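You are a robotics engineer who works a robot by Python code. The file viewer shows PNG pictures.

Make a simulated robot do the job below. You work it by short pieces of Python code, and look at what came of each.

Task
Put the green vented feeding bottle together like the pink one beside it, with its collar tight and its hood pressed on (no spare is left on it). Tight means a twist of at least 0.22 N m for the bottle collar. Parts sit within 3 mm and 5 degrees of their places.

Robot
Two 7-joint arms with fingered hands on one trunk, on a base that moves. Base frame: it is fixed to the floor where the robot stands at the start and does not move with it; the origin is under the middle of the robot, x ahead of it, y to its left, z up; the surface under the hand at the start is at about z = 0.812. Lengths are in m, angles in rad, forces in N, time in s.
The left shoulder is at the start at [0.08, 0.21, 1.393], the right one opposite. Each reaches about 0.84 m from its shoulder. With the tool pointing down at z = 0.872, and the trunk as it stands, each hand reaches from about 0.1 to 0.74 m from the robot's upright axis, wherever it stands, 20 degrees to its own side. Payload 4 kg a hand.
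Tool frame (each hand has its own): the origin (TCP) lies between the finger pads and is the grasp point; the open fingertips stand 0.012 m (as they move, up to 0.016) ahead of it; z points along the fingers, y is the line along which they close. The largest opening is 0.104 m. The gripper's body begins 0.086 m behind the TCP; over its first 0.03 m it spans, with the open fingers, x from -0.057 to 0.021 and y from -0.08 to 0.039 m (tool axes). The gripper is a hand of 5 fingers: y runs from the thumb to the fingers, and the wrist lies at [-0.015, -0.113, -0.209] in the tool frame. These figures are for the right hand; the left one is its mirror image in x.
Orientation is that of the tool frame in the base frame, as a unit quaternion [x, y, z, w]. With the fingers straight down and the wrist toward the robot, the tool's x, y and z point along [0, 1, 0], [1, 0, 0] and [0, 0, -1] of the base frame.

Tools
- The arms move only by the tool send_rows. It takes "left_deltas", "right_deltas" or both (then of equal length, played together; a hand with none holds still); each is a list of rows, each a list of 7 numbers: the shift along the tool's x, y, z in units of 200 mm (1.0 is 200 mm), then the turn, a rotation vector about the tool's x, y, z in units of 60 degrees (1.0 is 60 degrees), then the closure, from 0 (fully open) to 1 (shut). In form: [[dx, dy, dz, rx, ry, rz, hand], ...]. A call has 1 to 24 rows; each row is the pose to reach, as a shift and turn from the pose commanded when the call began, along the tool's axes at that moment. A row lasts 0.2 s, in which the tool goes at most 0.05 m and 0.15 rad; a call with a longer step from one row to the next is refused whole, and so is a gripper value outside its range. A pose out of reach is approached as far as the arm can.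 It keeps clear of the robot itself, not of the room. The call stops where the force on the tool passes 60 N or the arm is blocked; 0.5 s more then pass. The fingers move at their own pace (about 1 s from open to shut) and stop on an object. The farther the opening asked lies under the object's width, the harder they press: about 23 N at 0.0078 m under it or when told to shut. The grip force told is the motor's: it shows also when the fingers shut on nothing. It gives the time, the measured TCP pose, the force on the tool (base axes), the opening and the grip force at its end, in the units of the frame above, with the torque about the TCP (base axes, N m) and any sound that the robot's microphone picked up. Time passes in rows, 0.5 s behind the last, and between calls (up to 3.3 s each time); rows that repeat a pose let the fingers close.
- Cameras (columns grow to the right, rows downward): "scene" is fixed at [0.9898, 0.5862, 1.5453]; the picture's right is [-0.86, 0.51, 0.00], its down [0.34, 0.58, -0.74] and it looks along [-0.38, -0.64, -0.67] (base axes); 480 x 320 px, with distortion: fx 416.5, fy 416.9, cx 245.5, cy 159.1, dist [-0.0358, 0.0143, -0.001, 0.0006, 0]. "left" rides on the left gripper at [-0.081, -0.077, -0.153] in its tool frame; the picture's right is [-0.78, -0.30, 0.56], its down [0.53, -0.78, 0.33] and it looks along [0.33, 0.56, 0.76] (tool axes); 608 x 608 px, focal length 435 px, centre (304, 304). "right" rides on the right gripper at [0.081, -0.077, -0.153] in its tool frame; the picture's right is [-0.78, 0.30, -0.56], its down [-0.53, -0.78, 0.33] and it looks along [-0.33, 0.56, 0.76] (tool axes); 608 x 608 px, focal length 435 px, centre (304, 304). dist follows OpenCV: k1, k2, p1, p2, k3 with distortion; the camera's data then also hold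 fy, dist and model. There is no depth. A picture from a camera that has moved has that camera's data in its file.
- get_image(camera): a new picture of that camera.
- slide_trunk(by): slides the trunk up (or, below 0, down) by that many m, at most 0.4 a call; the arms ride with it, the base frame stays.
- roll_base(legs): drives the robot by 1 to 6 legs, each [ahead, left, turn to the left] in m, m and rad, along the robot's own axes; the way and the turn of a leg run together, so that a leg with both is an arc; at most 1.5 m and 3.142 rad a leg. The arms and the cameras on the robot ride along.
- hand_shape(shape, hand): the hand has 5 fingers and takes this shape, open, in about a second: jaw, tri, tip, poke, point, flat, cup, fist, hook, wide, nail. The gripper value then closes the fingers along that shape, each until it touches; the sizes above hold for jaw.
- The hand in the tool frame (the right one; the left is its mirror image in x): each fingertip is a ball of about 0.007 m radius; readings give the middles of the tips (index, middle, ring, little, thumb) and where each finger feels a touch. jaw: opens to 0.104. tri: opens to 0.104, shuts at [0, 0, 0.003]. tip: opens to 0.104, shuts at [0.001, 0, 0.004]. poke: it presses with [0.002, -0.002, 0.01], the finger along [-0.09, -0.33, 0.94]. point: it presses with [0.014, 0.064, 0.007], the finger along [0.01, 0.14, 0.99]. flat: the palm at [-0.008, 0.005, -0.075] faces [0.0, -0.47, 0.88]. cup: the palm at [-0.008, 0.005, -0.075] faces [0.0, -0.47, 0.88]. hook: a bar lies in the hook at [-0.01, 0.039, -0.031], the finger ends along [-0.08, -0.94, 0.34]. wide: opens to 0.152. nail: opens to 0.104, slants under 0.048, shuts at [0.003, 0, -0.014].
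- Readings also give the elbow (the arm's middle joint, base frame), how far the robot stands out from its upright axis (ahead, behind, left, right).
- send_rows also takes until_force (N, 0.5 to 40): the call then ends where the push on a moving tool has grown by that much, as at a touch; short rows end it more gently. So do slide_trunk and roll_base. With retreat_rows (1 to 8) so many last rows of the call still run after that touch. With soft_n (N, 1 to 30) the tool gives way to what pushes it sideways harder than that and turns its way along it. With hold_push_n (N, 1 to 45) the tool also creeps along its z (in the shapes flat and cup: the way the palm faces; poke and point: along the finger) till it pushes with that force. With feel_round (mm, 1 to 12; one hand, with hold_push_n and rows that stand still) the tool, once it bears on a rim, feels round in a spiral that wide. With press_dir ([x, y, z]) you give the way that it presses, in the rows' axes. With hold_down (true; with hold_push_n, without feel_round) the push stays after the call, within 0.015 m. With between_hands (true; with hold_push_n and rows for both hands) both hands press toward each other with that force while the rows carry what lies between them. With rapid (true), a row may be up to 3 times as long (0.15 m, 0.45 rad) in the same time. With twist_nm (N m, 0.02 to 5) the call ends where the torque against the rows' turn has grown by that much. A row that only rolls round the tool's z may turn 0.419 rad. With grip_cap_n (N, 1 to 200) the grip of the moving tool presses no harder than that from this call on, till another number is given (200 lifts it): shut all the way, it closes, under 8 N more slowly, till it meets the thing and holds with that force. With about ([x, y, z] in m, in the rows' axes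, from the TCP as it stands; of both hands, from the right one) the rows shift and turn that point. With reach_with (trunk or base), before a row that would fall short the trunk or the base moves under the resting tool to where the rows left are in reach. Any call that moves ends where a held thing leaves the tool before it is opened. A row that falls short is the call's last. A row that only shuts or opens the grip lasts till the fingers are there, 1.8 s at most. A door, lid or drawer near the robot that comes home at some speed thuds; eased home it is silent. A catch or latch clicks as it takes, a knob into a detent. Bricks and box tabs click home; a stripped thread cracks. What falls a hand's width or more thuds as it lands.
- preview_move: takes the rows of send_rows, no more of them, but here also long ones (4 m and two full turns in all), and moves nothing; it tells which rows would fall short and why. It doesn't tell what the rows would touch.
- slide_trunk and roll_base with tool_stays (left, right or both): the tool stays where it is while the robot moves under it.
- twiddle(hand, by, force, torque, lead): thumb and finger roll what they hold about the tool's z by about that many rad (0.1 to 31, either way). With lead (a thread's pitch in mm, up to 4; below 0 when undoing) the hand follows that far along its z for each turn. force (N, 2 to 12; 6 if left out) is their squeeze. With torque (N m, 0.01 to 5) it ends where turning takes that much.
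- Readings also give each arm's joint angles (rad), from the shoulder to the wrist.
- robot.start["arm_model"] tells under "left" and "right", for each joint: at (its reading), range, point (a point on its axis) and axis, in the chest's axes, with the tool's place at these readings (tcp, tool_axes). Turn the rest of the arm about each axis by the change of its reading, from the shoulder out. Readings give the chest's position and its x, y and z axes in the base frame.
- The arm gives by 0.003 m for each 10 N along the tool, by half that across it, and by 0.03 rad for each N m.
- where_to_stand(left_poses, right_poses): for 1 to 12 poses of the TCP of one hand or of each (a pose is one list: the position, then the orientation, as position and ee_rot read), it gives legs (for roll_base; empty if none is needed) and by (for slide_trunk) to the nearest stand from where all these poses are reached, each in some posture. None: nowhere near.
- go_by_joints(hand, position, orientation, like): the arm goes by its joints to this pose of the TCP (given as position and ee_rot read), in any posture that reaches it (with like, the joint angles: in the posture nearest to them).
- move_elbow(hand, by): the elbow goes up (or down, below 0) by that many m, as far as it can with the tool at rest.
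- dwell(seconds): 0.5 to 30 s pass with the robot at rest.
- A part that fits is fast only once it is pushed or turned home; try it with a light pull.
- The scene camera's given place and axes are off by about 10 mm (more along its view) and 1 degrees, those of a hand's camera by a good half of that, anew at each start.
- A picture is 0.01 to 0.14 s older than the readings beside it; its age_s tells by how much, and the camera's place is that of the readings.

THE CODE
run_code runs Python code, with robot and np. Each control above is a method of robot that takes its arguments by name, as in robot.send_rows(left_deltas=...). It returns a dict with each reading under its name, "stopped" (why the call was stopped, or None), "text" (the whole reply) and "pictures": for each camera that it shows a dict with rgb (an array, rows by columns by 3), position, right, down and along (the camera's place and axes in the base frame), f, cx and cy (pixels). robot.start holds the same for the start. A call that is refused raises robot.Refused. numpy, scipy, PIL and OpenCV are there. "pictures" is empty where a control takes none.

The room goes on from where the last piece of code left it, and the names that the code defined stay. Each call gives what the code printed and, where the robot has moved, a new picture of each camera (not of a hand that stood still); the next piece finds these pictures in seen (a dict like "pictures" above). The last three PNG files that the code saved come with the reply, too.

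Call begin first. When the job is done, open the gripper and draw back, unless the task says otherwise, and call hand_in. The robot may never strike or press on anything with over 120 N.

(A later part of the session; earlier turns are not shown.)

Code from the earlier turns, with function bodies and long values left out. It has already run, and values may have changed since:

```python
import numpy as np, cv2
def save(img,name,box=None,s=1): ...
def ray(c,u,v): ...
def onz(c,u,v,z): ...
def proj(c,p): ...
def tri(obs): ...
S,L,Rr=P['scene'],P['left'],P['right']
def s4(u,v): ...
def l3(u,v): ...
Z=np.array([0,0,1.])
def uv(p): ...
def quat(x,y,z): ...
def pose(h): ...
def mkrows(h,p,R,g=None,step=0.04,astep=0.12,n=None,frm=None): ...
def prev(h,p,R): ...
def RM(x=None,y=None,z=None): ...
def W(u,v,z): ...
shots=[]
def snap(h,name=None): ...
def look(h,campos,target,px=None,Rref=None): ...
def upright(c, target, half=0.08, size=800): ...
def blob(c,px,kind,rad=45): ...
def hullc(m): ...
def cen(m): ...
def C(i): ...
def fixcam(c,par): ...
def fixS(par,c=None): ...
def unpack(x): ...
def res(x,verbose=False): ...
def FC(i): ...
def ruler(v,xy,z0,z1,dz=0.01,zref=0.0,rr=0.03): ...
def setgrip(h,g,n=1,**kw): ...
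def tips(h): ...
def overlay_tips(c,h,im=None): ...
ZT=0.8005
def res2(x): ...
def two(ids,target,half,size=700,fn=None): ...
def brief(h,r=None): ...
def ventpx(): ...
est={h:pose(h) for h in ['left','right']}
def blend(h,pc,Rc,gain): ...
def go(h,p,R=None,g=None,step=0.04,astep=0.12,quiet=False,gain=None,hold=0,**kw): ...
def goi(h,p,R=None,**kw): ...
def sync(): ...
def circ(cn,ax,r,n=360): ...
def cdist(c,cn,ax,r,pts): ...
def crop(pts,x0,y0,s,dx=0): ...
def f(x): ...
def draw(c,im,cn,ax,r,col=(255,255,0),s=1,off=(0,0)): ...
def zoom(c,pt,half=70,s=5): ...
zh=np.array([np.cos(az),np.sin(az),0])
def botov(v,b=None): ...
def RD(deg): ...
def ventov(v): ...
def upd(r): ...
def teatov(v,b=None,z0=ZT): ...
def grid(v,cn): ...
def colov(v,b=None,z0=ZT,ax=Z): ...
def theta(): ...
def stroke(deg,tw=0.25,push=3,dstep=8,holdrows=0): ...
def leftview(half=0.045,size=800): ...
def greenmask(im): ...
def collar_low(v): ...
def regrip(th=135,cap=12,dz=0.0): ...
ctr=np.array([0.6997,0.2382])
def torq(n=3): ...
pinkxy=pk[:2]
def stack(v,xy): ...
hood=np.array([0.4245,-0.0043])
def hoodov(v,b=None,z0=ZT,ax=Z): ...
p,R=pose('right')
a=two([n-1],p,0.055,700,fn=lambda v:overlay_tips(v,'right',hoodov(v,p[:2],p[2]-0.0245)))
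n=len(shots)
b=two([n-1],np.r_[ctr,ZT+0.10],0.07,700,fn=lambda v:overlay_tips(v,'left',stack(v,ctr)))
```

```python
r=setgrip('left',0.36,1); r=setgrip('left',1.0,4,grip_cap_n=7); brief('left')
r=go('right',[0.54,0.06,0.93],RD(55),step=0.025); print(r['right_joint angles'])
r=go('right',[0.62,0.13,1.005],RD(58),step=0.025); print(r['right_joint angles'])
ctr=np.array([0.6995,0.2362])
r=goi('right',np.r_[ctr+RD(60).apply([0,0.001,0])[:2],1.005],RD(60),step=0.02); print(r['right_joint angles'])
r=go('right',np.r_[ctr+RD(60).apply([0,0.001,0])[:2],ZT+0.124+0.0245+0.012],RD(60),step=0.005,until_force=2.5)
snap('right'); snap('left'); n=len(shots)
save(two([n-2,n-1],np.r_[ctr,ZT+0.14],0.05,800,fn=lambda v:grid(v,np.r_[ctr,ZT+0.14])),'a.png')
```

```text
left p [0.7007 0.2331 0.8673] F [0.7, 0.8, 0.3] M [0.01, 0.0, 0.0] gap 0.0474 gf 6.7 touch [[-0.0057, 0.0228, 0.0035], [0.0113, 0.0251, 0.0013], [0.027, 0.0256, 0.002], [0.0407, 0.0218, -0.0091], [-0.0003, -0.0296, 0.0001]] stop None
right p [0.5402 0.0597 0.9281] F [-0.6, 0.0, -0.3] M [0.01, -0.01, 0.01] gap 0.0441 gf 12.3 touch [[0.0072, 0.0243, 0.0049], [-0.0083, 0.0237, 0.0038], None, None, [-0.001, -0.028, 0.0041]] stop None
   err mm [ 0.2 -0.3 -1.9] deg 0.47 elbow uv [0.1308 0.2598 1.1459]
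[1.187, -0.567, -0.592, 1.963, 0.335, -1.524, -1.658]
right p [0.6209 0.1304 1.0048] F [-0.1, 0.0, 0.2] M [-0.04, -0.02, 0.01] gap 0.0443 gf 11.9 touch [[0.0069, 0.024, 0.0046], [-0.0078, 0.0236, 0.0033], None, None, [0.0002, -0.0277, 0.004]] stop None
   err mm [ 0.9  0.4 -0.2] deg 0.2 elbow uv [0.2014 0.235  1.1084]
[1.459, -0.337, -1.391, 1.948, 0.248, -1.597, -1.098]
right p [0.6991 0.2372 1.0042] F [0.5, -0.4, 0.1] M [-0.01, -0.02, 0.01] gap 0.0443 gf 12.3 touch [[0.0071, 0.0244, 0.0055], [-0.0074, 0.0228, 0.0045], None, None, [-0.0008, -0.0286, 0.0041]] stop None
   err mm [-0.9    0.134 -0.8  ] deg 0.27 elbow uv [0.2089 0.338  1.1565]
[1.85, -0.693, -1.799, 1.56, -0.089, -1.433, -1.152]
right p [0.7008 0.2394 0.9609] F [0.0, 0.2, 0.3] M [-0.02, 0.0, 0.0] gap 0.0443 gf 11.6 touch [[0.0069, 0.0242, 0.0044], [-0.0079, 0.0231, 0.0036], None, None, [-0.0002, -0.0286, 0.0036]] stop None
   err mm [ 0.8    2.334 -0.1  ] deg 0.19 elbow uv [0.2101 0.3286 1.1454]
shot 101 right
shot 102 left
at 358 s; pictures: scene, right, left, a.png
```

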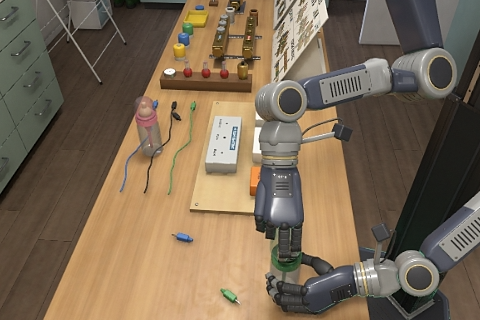

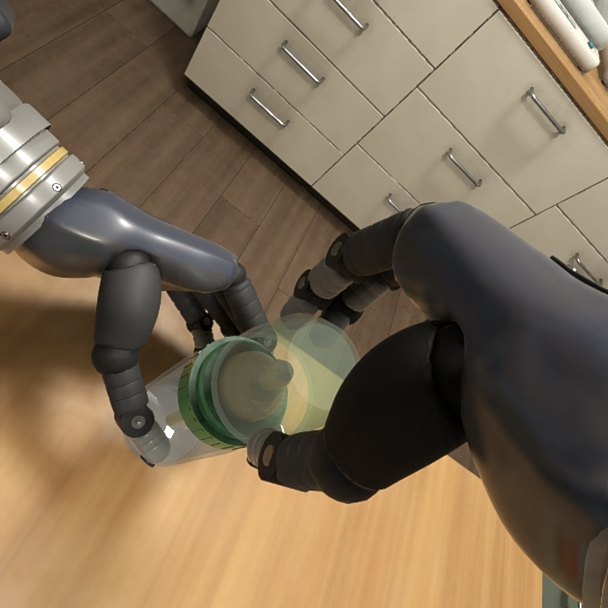

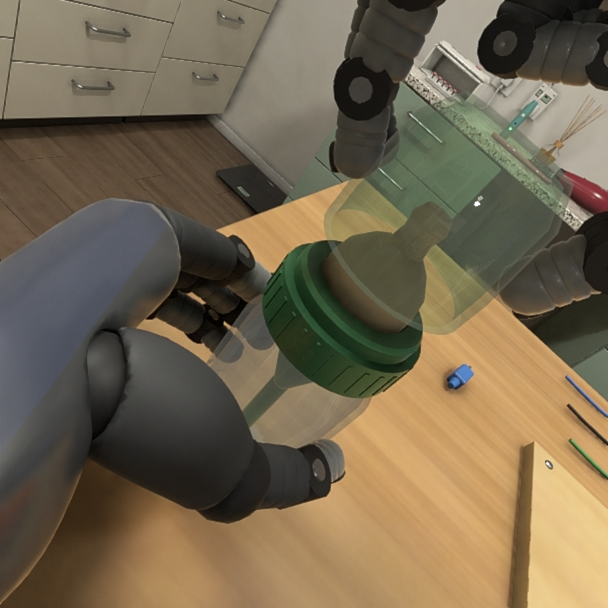

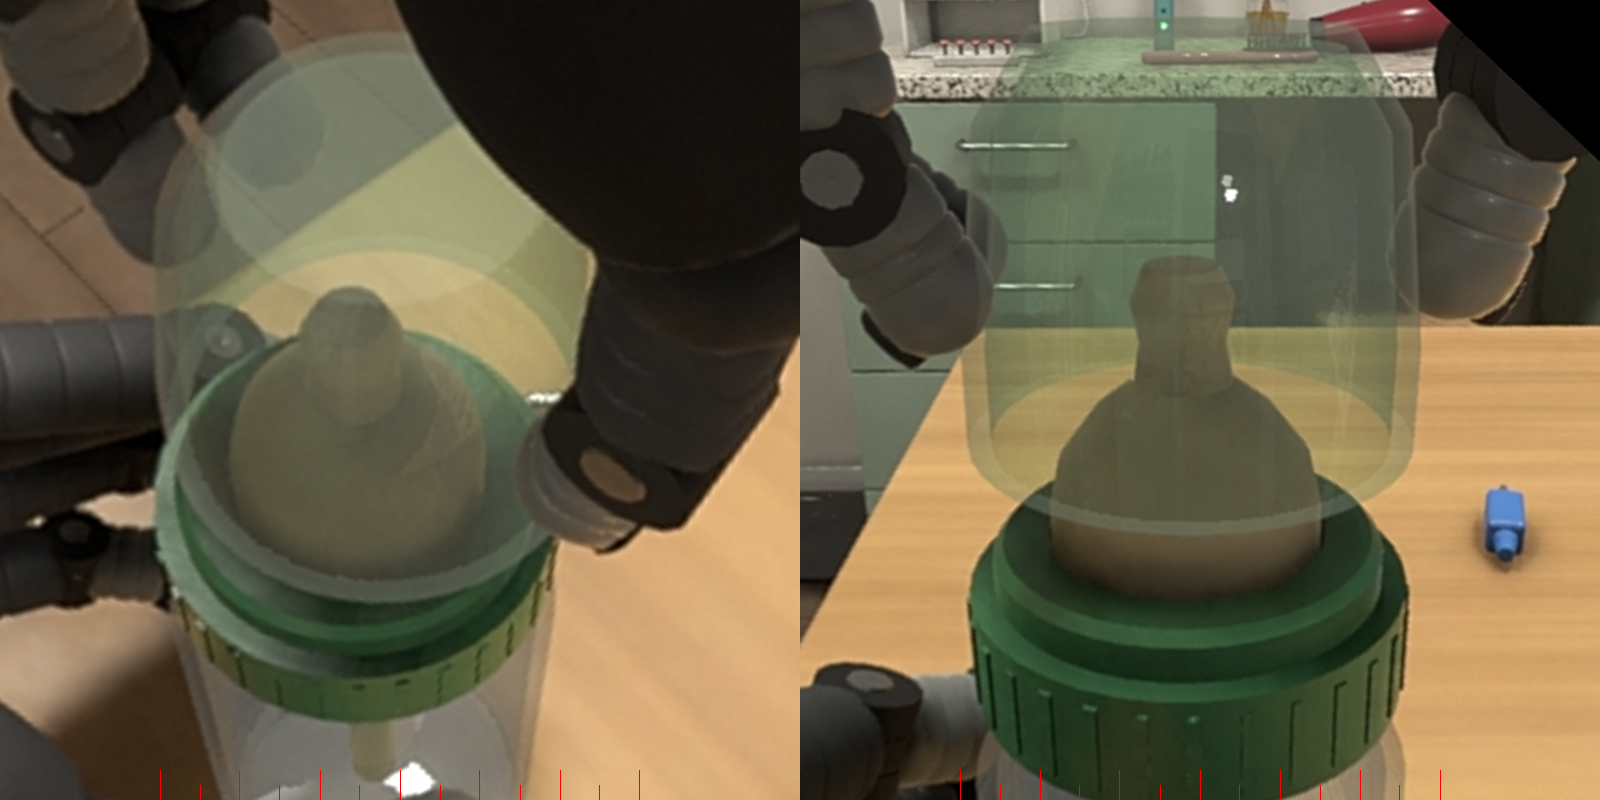

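```python
p0,R0=est['right']
r=go('right',p0+Z*0.02,R0,step=0.01)
r=upd(robot.move_elbow(hand='right',by=-0.06)); est['right']=pose('right'); brief('right'); print(uv(np.array(r['right_elbow'])),r['right_joint angles'])
r=goi('right',np.r_[p0[:2]+[-0.0018,0.0015],ZT+0.124+0.0245+0.007],RD(60),step=0.005,until_force=2.5); print(r['right_joint angles'])
snap('right'); snap('left'); n=len(shots)
save(two([n-2,n-1],np.r_[ctr,ZT+0.13],0.045,800,fn=lambda v:grid(v,np.r_[ctr,ZT+0.13])),'a.png')
```

```text
right p [0.6995 0.2366 0.9832] F [-0.2, 0.8, 0.7] M [0.01, -0.01, 0.0] gap 0.0443 gf 12.2 touch [[0.0076, 0.0244, 0.0046], [-0.0079, 0.024, 0.003], None, None, [0.0001, -0.0273, 0.0049]] stop None
   err mm [-0.78   -1.2829  2.235 ] deg 0.12 elbow uv [0.2084 0.334  1.153 ]
  ** right hand out of reach, approached as far as the arm can : row 1
right p [0.6994 0.2367 0.9832] F [0.6, 1.1, 0.0] M [0.02, 0.02, -0.02] gap 0.0443 gf 11.9 touch [[0.0075, 0.0241, 0.0049], [-0.0079, 0.0234, 0.0044], None, None, [-0.0003, -0.028, 0.0046]] stop None
[0.2084 0.334  1.153 ] [1.845, -0.667, -1.77, 1.51, -0.061, -1.37, -1.171]
right p [0.6989 0.2407 0.9558] F [-0.7, -0.7, 0.4] M [-0.01, 0.03, 0.0] gap 0.0438 gf 12.0 touch [[0.0078, 0.0246, 0.0052], [-0.0085, 0.0228, 0.0045], None, None, [0.0, -0.0277, 0.0035]] stop None
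   err mm [ 0.42    1.3171 -0.2   ] deg 0.2 elbow uv [0.2088 0.3263 1.1494]
[1.834, -0.639, -1.745, 1.447, -0.035, -1.297, -1.185]
shot 103 right
shot 104 left
at 362 s; pictures: scene, right, a.png
```

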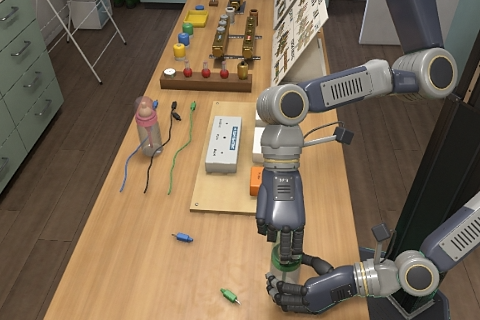

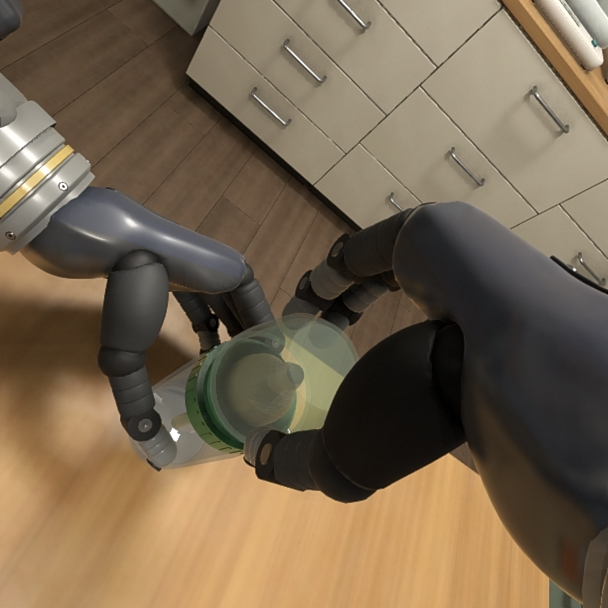

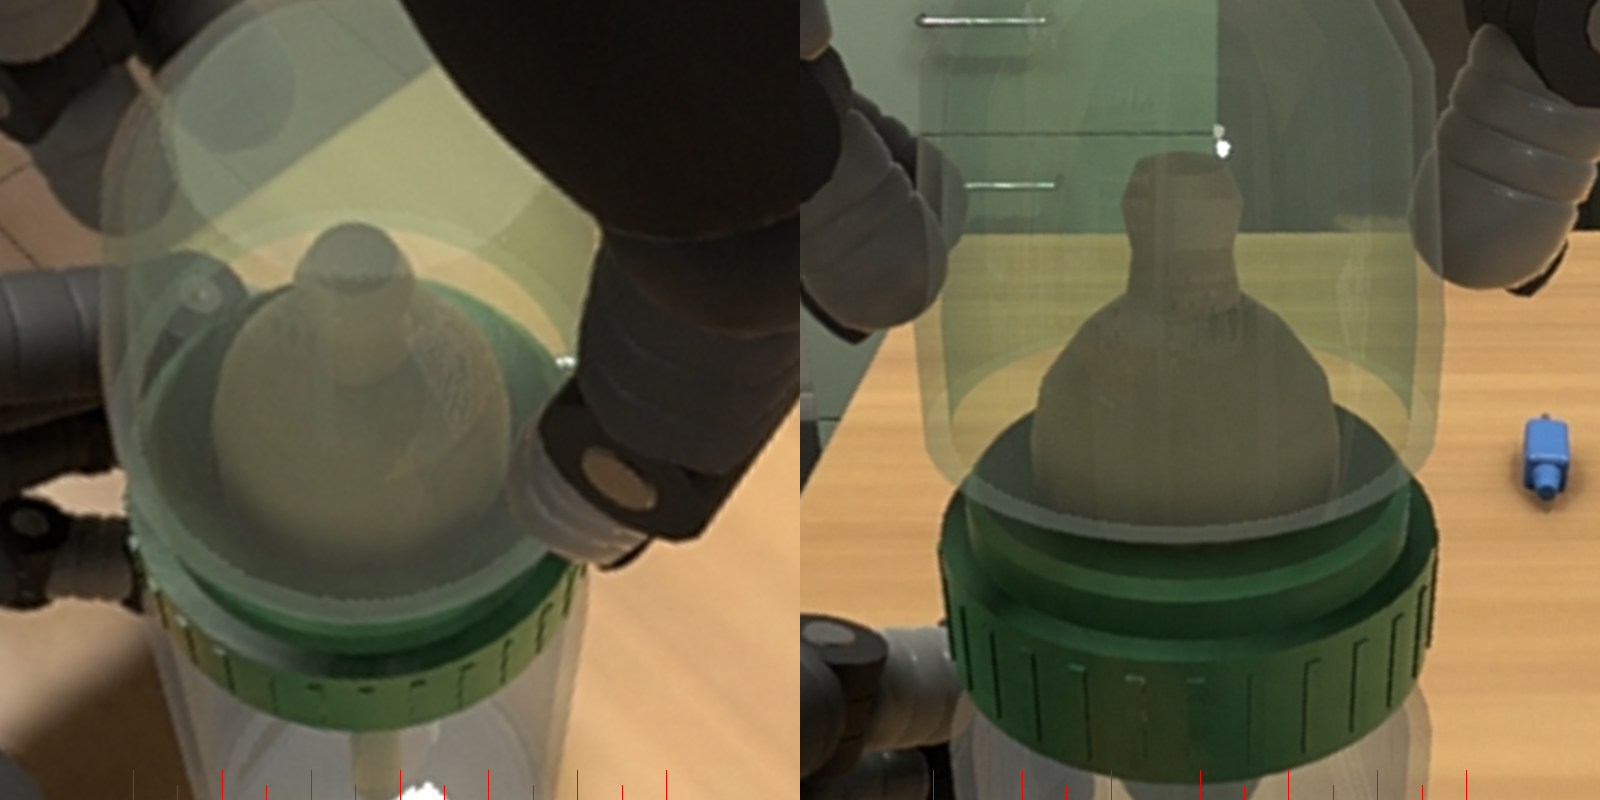

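```python
p,R=est['right']
pc=p[:2]+[-0.0012,0.0001]
r=go('right',np.r_[pc,p[2]-0.003],R,step=0.0015,gain=0.05)
r=go('right',np.r_[pc,0.938],R,step=0.0008,until_force=4,gain=0.05); brief('left')
snap('right'); snap('left'); n=len(shots)
save(two([n-2,n-1],np.r_[ctr,ZT+0.13],0.045,800,fn=lambda v:grid(v,np.r_[ctr,ZT+0.13])),'a.png')
```

```text
right p [0.6984 0.2397 0.9516] F [-0.3, 0.0, 0.1] M [0.01, 0.0, 0.03] gap 0.0438 gf 12.0 touch [[0.007, 0.0243, 0.0058], [-0.0076, 0.0231, 0.0044], None, None, [0.0006, -0.0282, 0.0038]] stop None
   err mm [ 0.973  -0.2439 -1.33  ] deg 0.15 elbow uv [0.2109 0.3278 1.1465]
  ** heard : snap
right p [0.6987 0.2404 0.9452] F [-0.7, 0.3, 1.7] M [0.01, 0.01, 0.04] gap 0.0428 gf 12.0 touch [[0.007, 0.0237, 0.0049], [-0.0088, 0.0226, 0.0055], None, None, [-0.0005, -0.0281, 0.0047]] stop stopped in row 14 (right hand): the force on the tool changed by as much as was asked; the commanded pose now lies on the row's line, as far along as the tool got
   err mm [1.273  0.4561 7.2   ] deg 0.12 elbow uv [0.2098 0.3252 1.147 ]
left p [0.7008 0.2333 0.8674] F [0.9, 0.0, 0.4] M [0.02, -0.04, 0.0] gap 0.0466 gf 6.7 touch [[-0.0057, 0.0234, 0.0035], [0.0118, 0.0238, 0.0027], [0.0277, 0.0265, 0.0019], [0.0409, 0.021, -0.0086], [0.0009, -0.0304, 0.001]] stop stopped in row 14 (right hand): the force on the tool changed by as much as was asked; the commanded pose now lies on the row's line, as far along as the tool got
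shot 105 right
shot 106 left
at 366 s; pictures: scene, right, a.png
```

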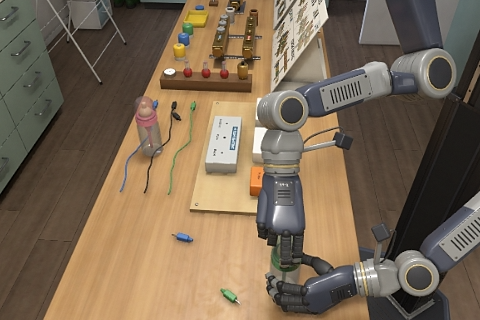

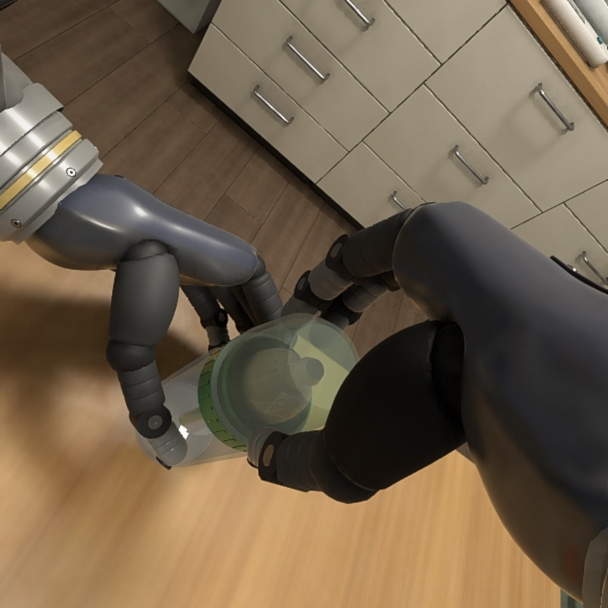

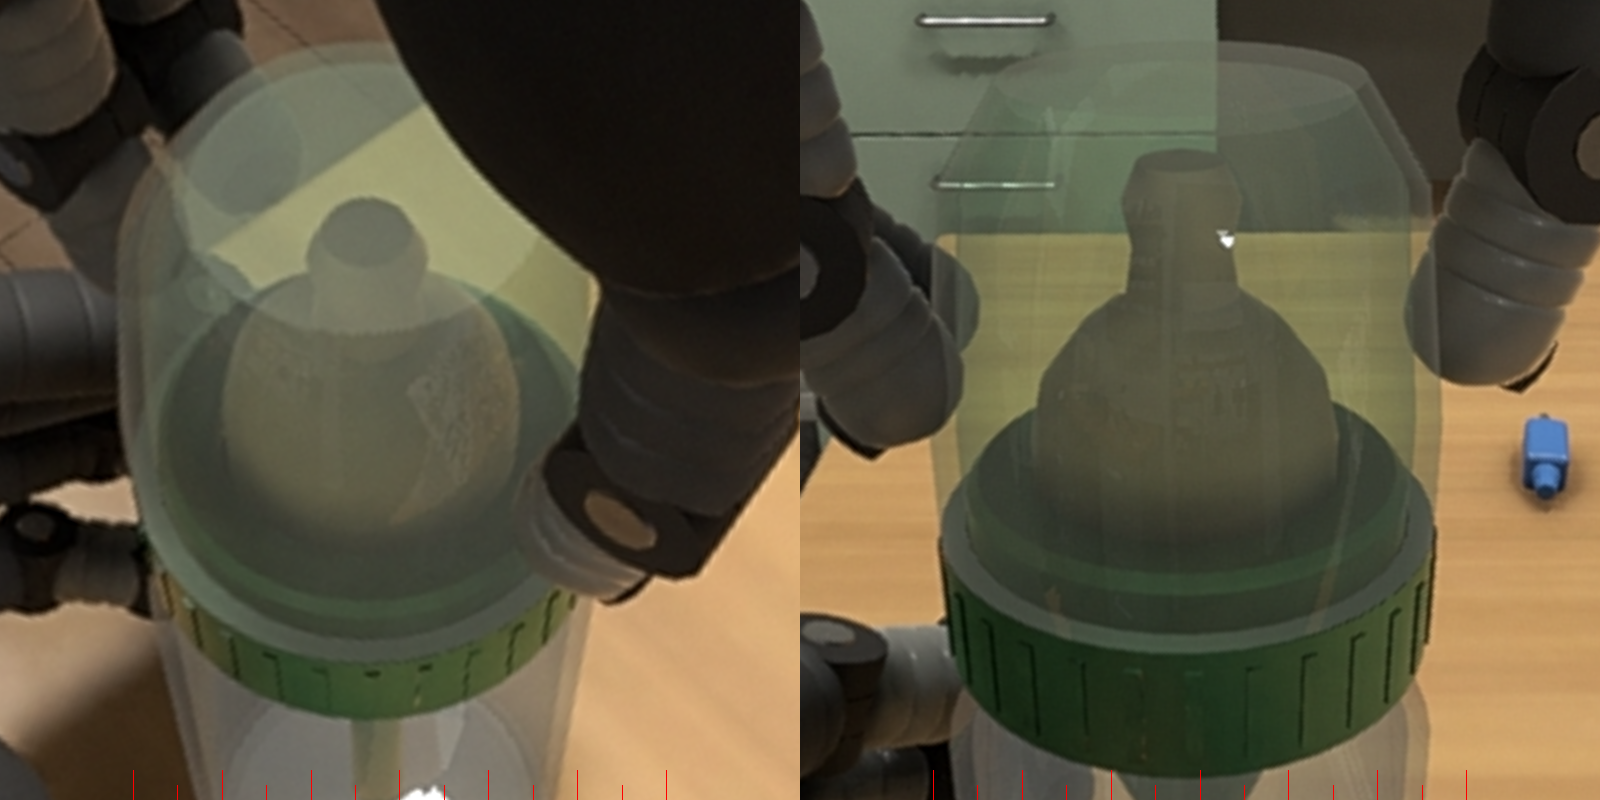

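```python
r=upd(robot.send_rows(right_deltas=[[0,0,0,0,0,0,1.0]]*6,hold_push_n=8)); brief('right'); est['right']=pose('right')
cref=FC(len(shots)-1)
def lv():
    r=robot.get_image(camera='left'); c=dict(cref); c['rgb']=r['pictures']['left']['rgb']
    return upright(c,np.r_[ctr,ZT+0.13],0.05,600)['rgb']
a=lv()
p,R=est['right']
r=go('right',p+Z*0.002,R,step=0.001)
r=setgrip('left',0.33,2); brief('left'); brief('right')
b=lv()
p,R=est['right']
r=go('right',p+Z*0.006,R,step=0.001,gain=0.1)
c_=lv()
save(np.hstack([a,b,c_]),'a.png')
```

```text
right p [0.6975 0.2409 0.9436] F [-2.2, -0.2, 7.1] M [-0.01, 0.03, 0.03] gap 0.0429 gf 12.5 touch [[0.007, 0.0239, 0.005], [-0.0078, 0.0229, 0.0047], None, None, [-0.0004, -0.0283, 0.0037]] stop None
right p [0.6976 0.2408 0.944 ] F [-1.9, 0.5, 3.3] M [-0.01, 0.04, 0.05] gap 0.043 gf 12.0 touch [[0.0066, 0.0246, 0.0052], [-0.008, 0.0224, 0.0047], None, None, [-0.0001, -0.0284, 0.004]] stop None
   err mm [ 0.1 -0.1 -1.6] deg 0.16 elbow uv [0.2106 0.3257 1.1459]
left p [0.7022 0.2321 0.8667] F [0.7, 0.4, 0.6] M [-0.01, -0.01, 0.01] gap 0.0699 gf 0.2 touch None stop None
right p [0.6979 0.2408 0.9439] F [-0.5, 0.5, 4.0] M [-0.04, 0.03, -0.03] gap 0.043 gf 12.2 touch [[0.0067, 0.0231, 0.0051], [-0.0088, 0.0228, 0.0047], None, None, [-0.0002, -0.0279, 0.0043]] stop None
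right p [0.6978 0.2406 0.9476] F [0.4, 0.3, -0.8] M [0.02, 0.0, -0.03] gap 0.0426 gf 12.3 touch [[0.0074, 0.0235, 0.0052], [-0.0075, 0.0233, 0.0049], None, None, [0.0005, -0.0281, 0.0033]] stop None
   err mm [ 0.265 -0.265 -3.44 ] deg 0.19 elbow uv [0.2078 0.3273 1.1468]
at 373 s; pictures: scene, right, left, a.png
```

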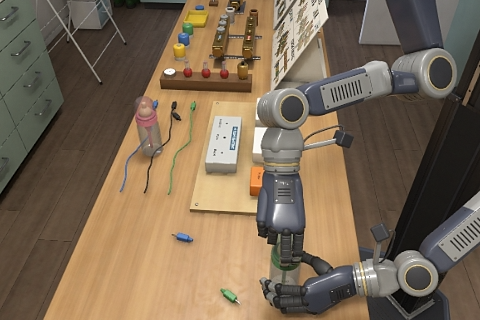

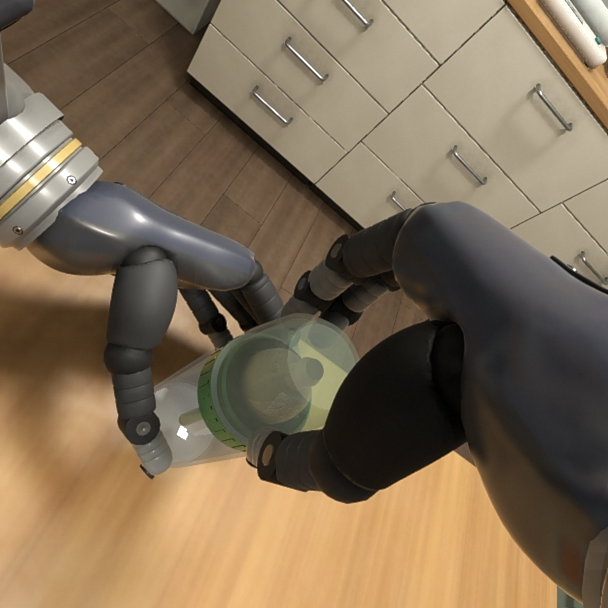

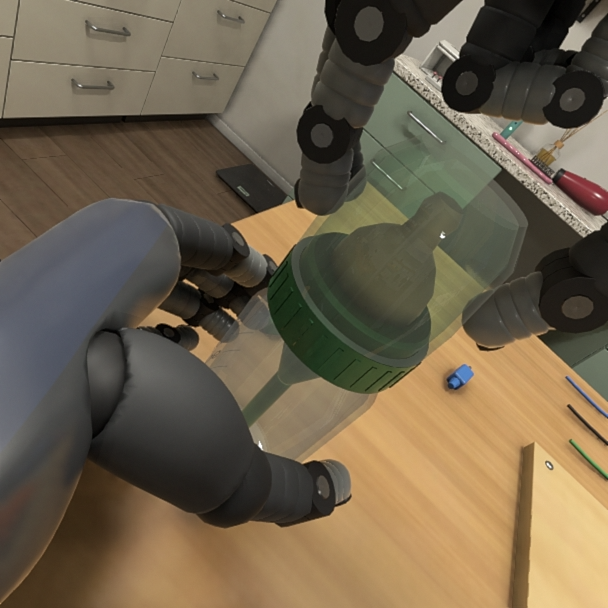

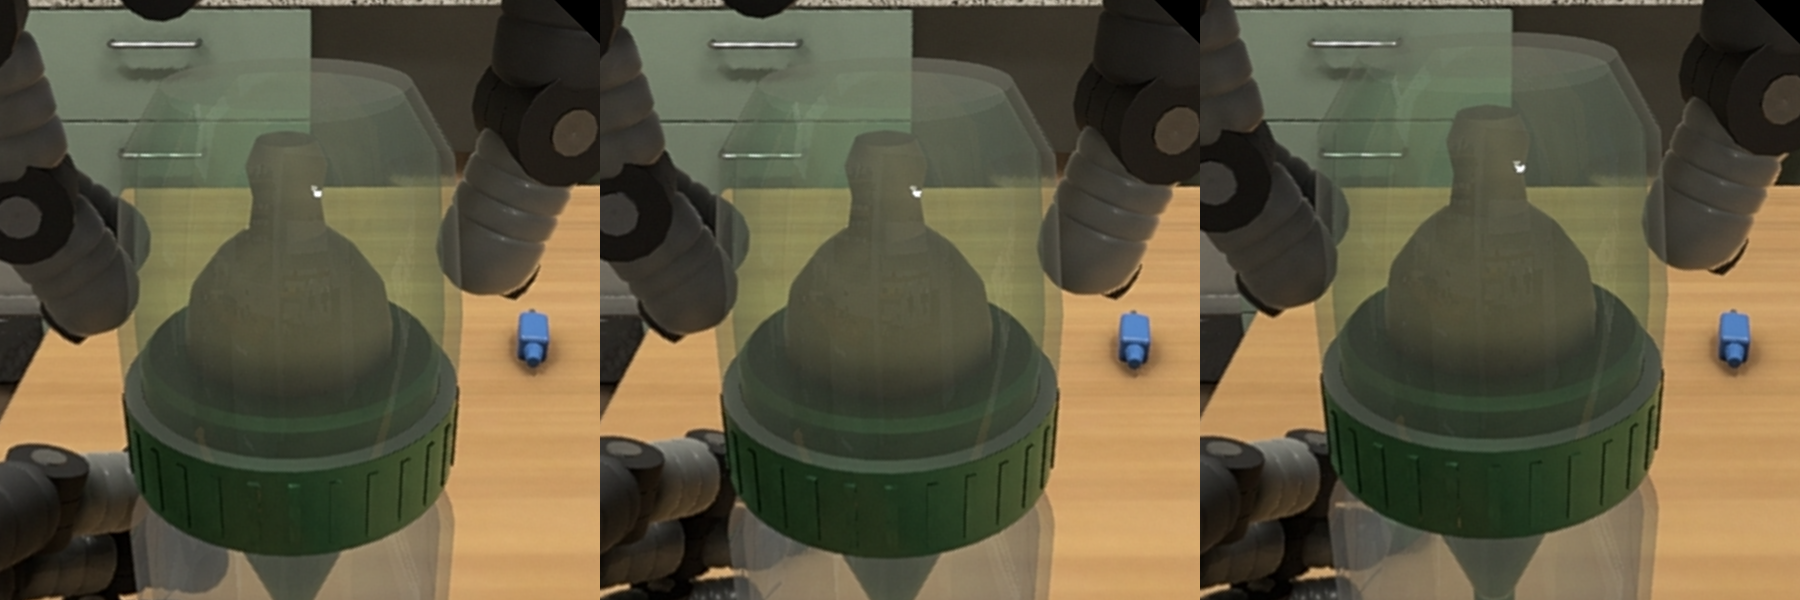

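```python
p,R=est['right']
r=go('right',p-Z*0.007,R,step=0.0007,until_force=2.5)
r=setgrip('right',0.42,2); r=setgrip('right',0.2,1); brief('right')
p,R=est['right']
r=go('right',p+Z*0.075,R,step=0.008)
r=setgrip('left',0.0,2); sync()
p,R=est['left']
r=go('left',p-zh*0.10+Z*0.02,R,step=0.01)
r=go('right',[0.66,0.05,1.05],RD(45),step=0.025)
r=go('left',p-zh*0.14+Z*0.07,R,step=0.02)
snap('left'); snap('right'); snap('scene'); n=len(shots)
fin=np.array([0.699,0.238])
a=upright(FC(4),np.r_[pinkxy,ZT+0.085],0.10,700); b=upright(FC(n-3),np.r_[fin,ZT+0.085],0.10,700); c_=upright(FC(n-2),np.r_[fin,ZT+0.085],0.10,700)
save(np.hstack([a['rgb'],b['rgb'],c_['rgb']]),'a.png')
save(np.hstack([S['rgb'],shots[n-1]['rgb']]),'b.png',None,2)
```

```text
right p [0.6978 0.241  0.9444] F [-0.3, -0.2, -0.1] M [0.01, 0.02, 0.02] gap 0.0432 gf 12.4 touch [[0.0069, 0.0234, 0.0059], [-0.008, 0.0232, 0.0052], None, None, [-0.0011, -0.0286, 0.0038]] stop stopped in row 9 (right hand): the force on the tool changed by as much as was asked; the commanded pose now lies on the row's line, as far along as the tool got
   err mm [0.2385 0.1615 0.704 ] deg 0.17 elbow uv [0.2093 0.3261 1.1449]
right p [0.6993 0.2401 0.9448] F [0.4, 0.6, 0.1] M [-0.01, -0.03, 0.03] gap 0.0834 gf 0.1 touch None stop None
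right p [0.6985 0.2406 1.0189] F [-0.4, -0.6, 0.2] M [-0.01, 0.0, -0.01] gap 0.0834 gf 0.1 touch None stop None
   err mm [ 0.7 -0.4 -0.5] deg 0.11 elbow uv [0.206  0.3509 1.1637]
left p [0.6678 0.3248 0.8855] F [-0.4, 0.0, 0.1] M [-0.02, -0.01, 0.03] gap 0.098 gf 0.1 touch None stop None
   err mm [-0.198  -1.2693 -0.8   ] deg 0.0 elbow uv [0.0023 0.4576 1.0992]
  ** right hand out of reach, approached as far as the arm can : row 5 (row 5: joint 1 at its end (1 is at the shoulder); short by 0.019 m and 0.017 rad)
right p [0.6784 0.1402 1.0362] F [-0.4, 0.3, -0.2] M [0.04, 0.0, -0.03] gap 0.0835 gf 0.1 touch None stop None
   err mm [ 18.4  90.2 -13.8] deg 7.2 elbow uv [0.2046 0.3619 1.1778]
left p [0.6534 0.3658 0.9365] F [-0.3, 0.7, -1.0] M [-0.03, 0.04, 0.01] gap 0.098 gf 0.0 touch None stop None
   err mm [-0.9172  2.143   0.2   ] deg 0.11 elbow uv [-0.0054  0.4464  1.1036]
shot 107 left
shot 108 right
shot 109 scene
at 393 s; pictures: scene, right, left, b.png
```

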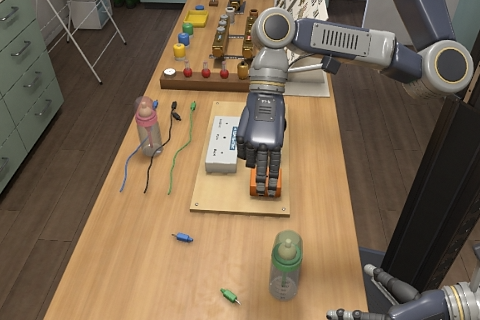

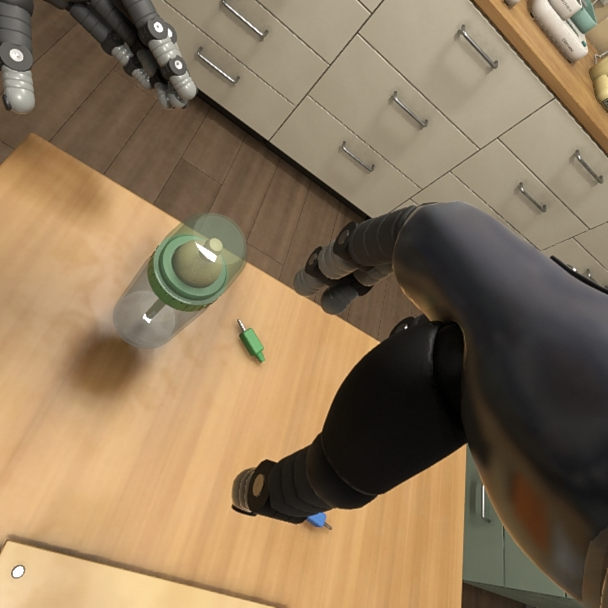

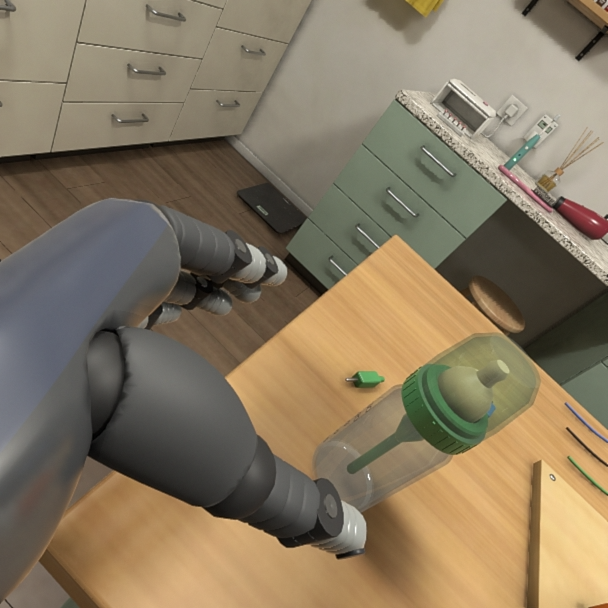

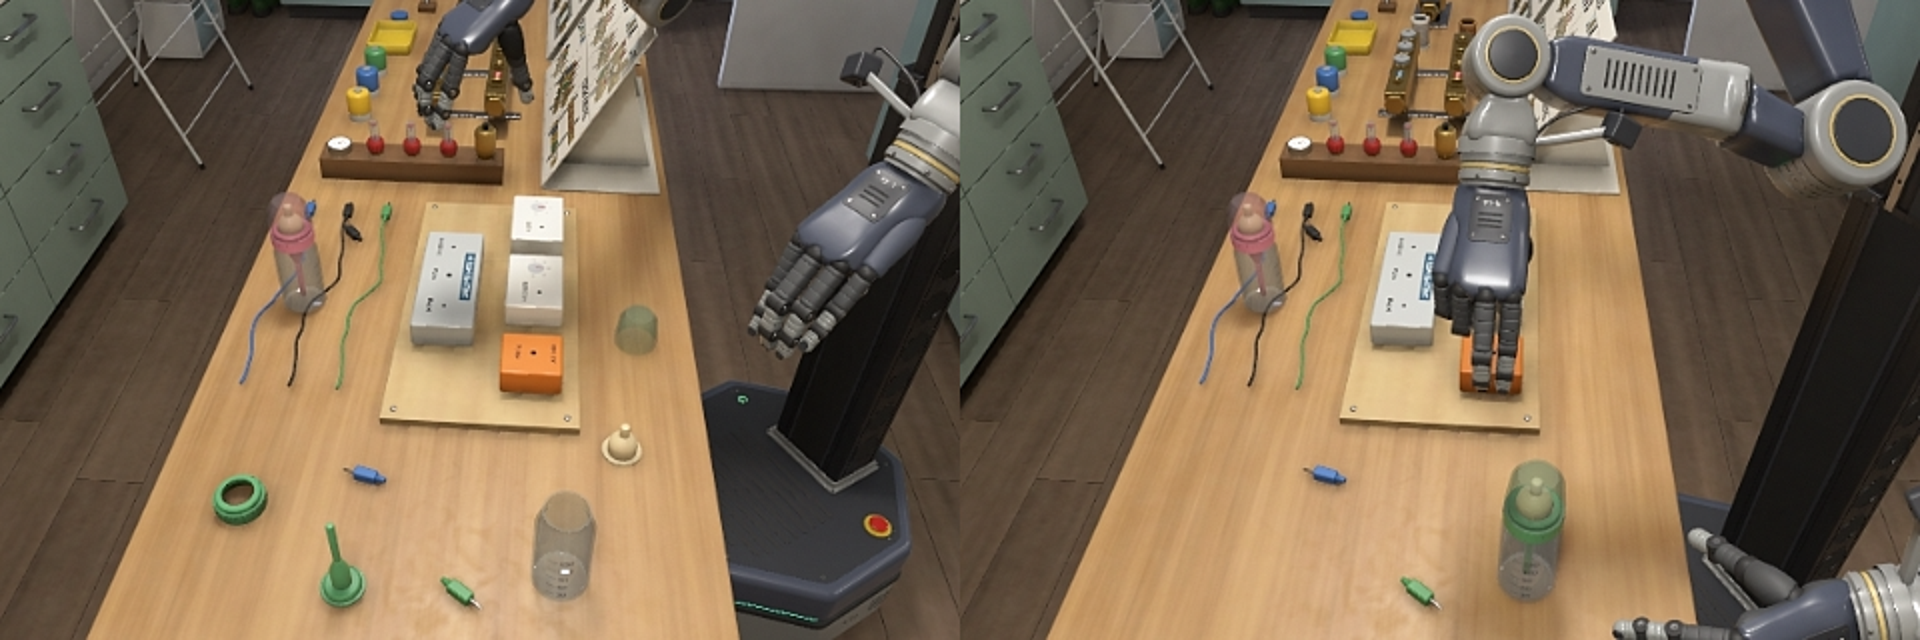

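```python
sync(); p,R=est['right']
r=go('right',p+np.array([0.03,0.0,0.05]),R,step=0.015)
r=upd(robot.dwell(seconds=2))
snap('left'); n=len(shots)
a=upright(FC(4),np.r_[pinkxy,ZT+0.085],0.10,750); b=upright(FC(n-1),np.r_[fin,ZT+0.085],0.10,750)
save(np.hstack([a['rgb'],b['rgb']]),'final.png'); brief('left'); brief('right')
```

```text
** right hand out of reach, approached as far as the arm can : row 1 (row 1: joint 1 at its end (1 is at the shoulder); short by 0.014 m and 0.0 rad)
right p [0.6766 0.14   1.0369] F [-0.2, 0.4, -0.7] M [-0.01, 0.0, 0.0] gap 0.0835 gf 0.0 touch None stop None
   err mm [-30.8  -0.2 -48.3] deg 0.0 elbow uv [0.2021 0.3619 1.1767]
shot 110 left
left p [0.6536 0.365  0.9366] F [0.0, -0.4, -0.1] M [-0.03, -0.02, 0.0] gap 0.098 gf 0.0 touch None stop None
right p [0.6765 0.14   1.0369] F [-0.6, -0.5, -0.3] M [0.0, 0.01, -0.04] gap 0.0835 gf 0.0 touch None stop None
at 399 s; pictures: scene, final.png
```

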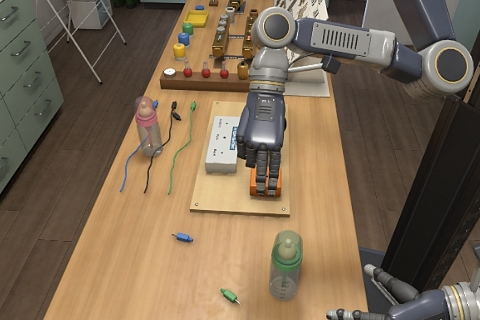

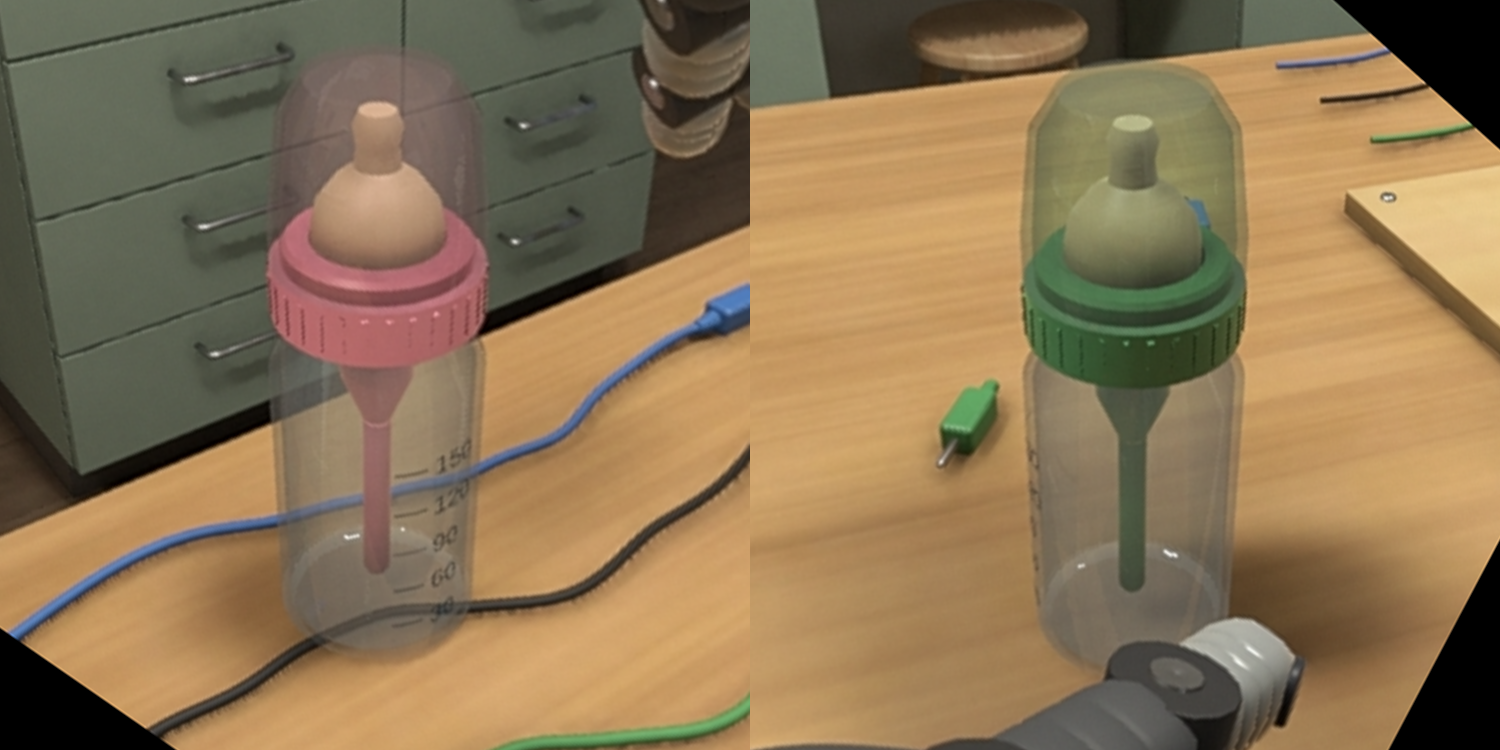

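```python
r=upd(robot.slide_trunk(by=0.06)); sync(); brief('left'); brief('right')
```

```text
left p [0.6547 0.3657 0.9961] F [-0.3, 0.5, 0.7] M [0.02, 0.0, -0.03] gap 0.098 gf 0.0 touch None stop None
right p [0.6784 0.1389 1.0971] F [0.4, -0.3, -0.3] M [0.0, 0.0, 0.01] gap 0.0835 gf 0.1 touch None stop None
at 403 s; pictures: scene, right, left
```

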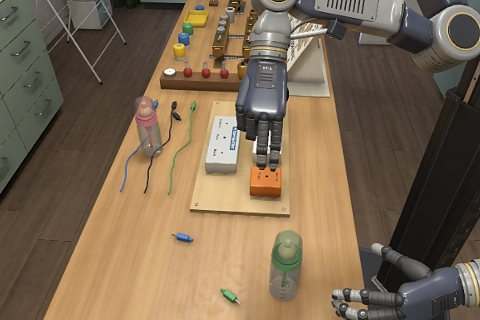

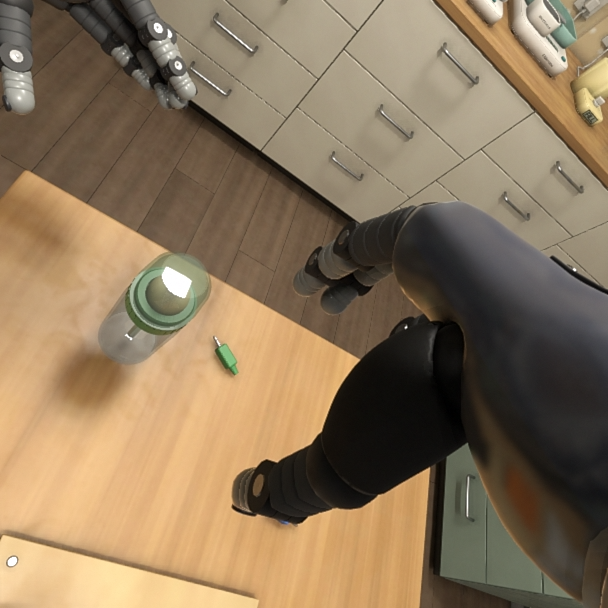

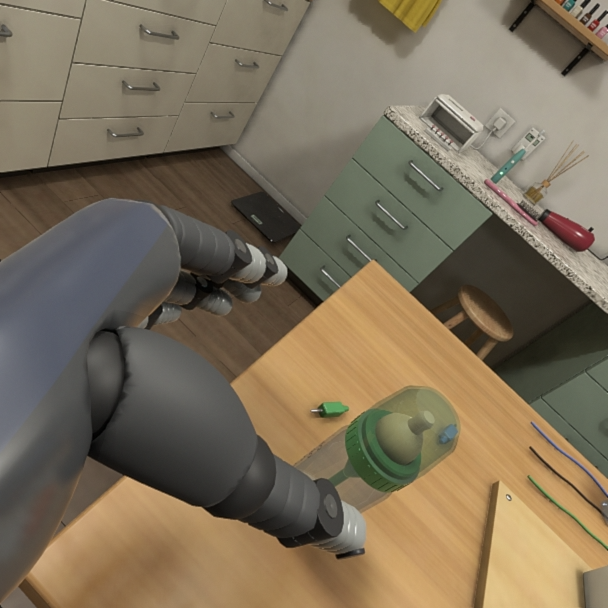

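Request:
hand_in()

```text
Handed in.
```

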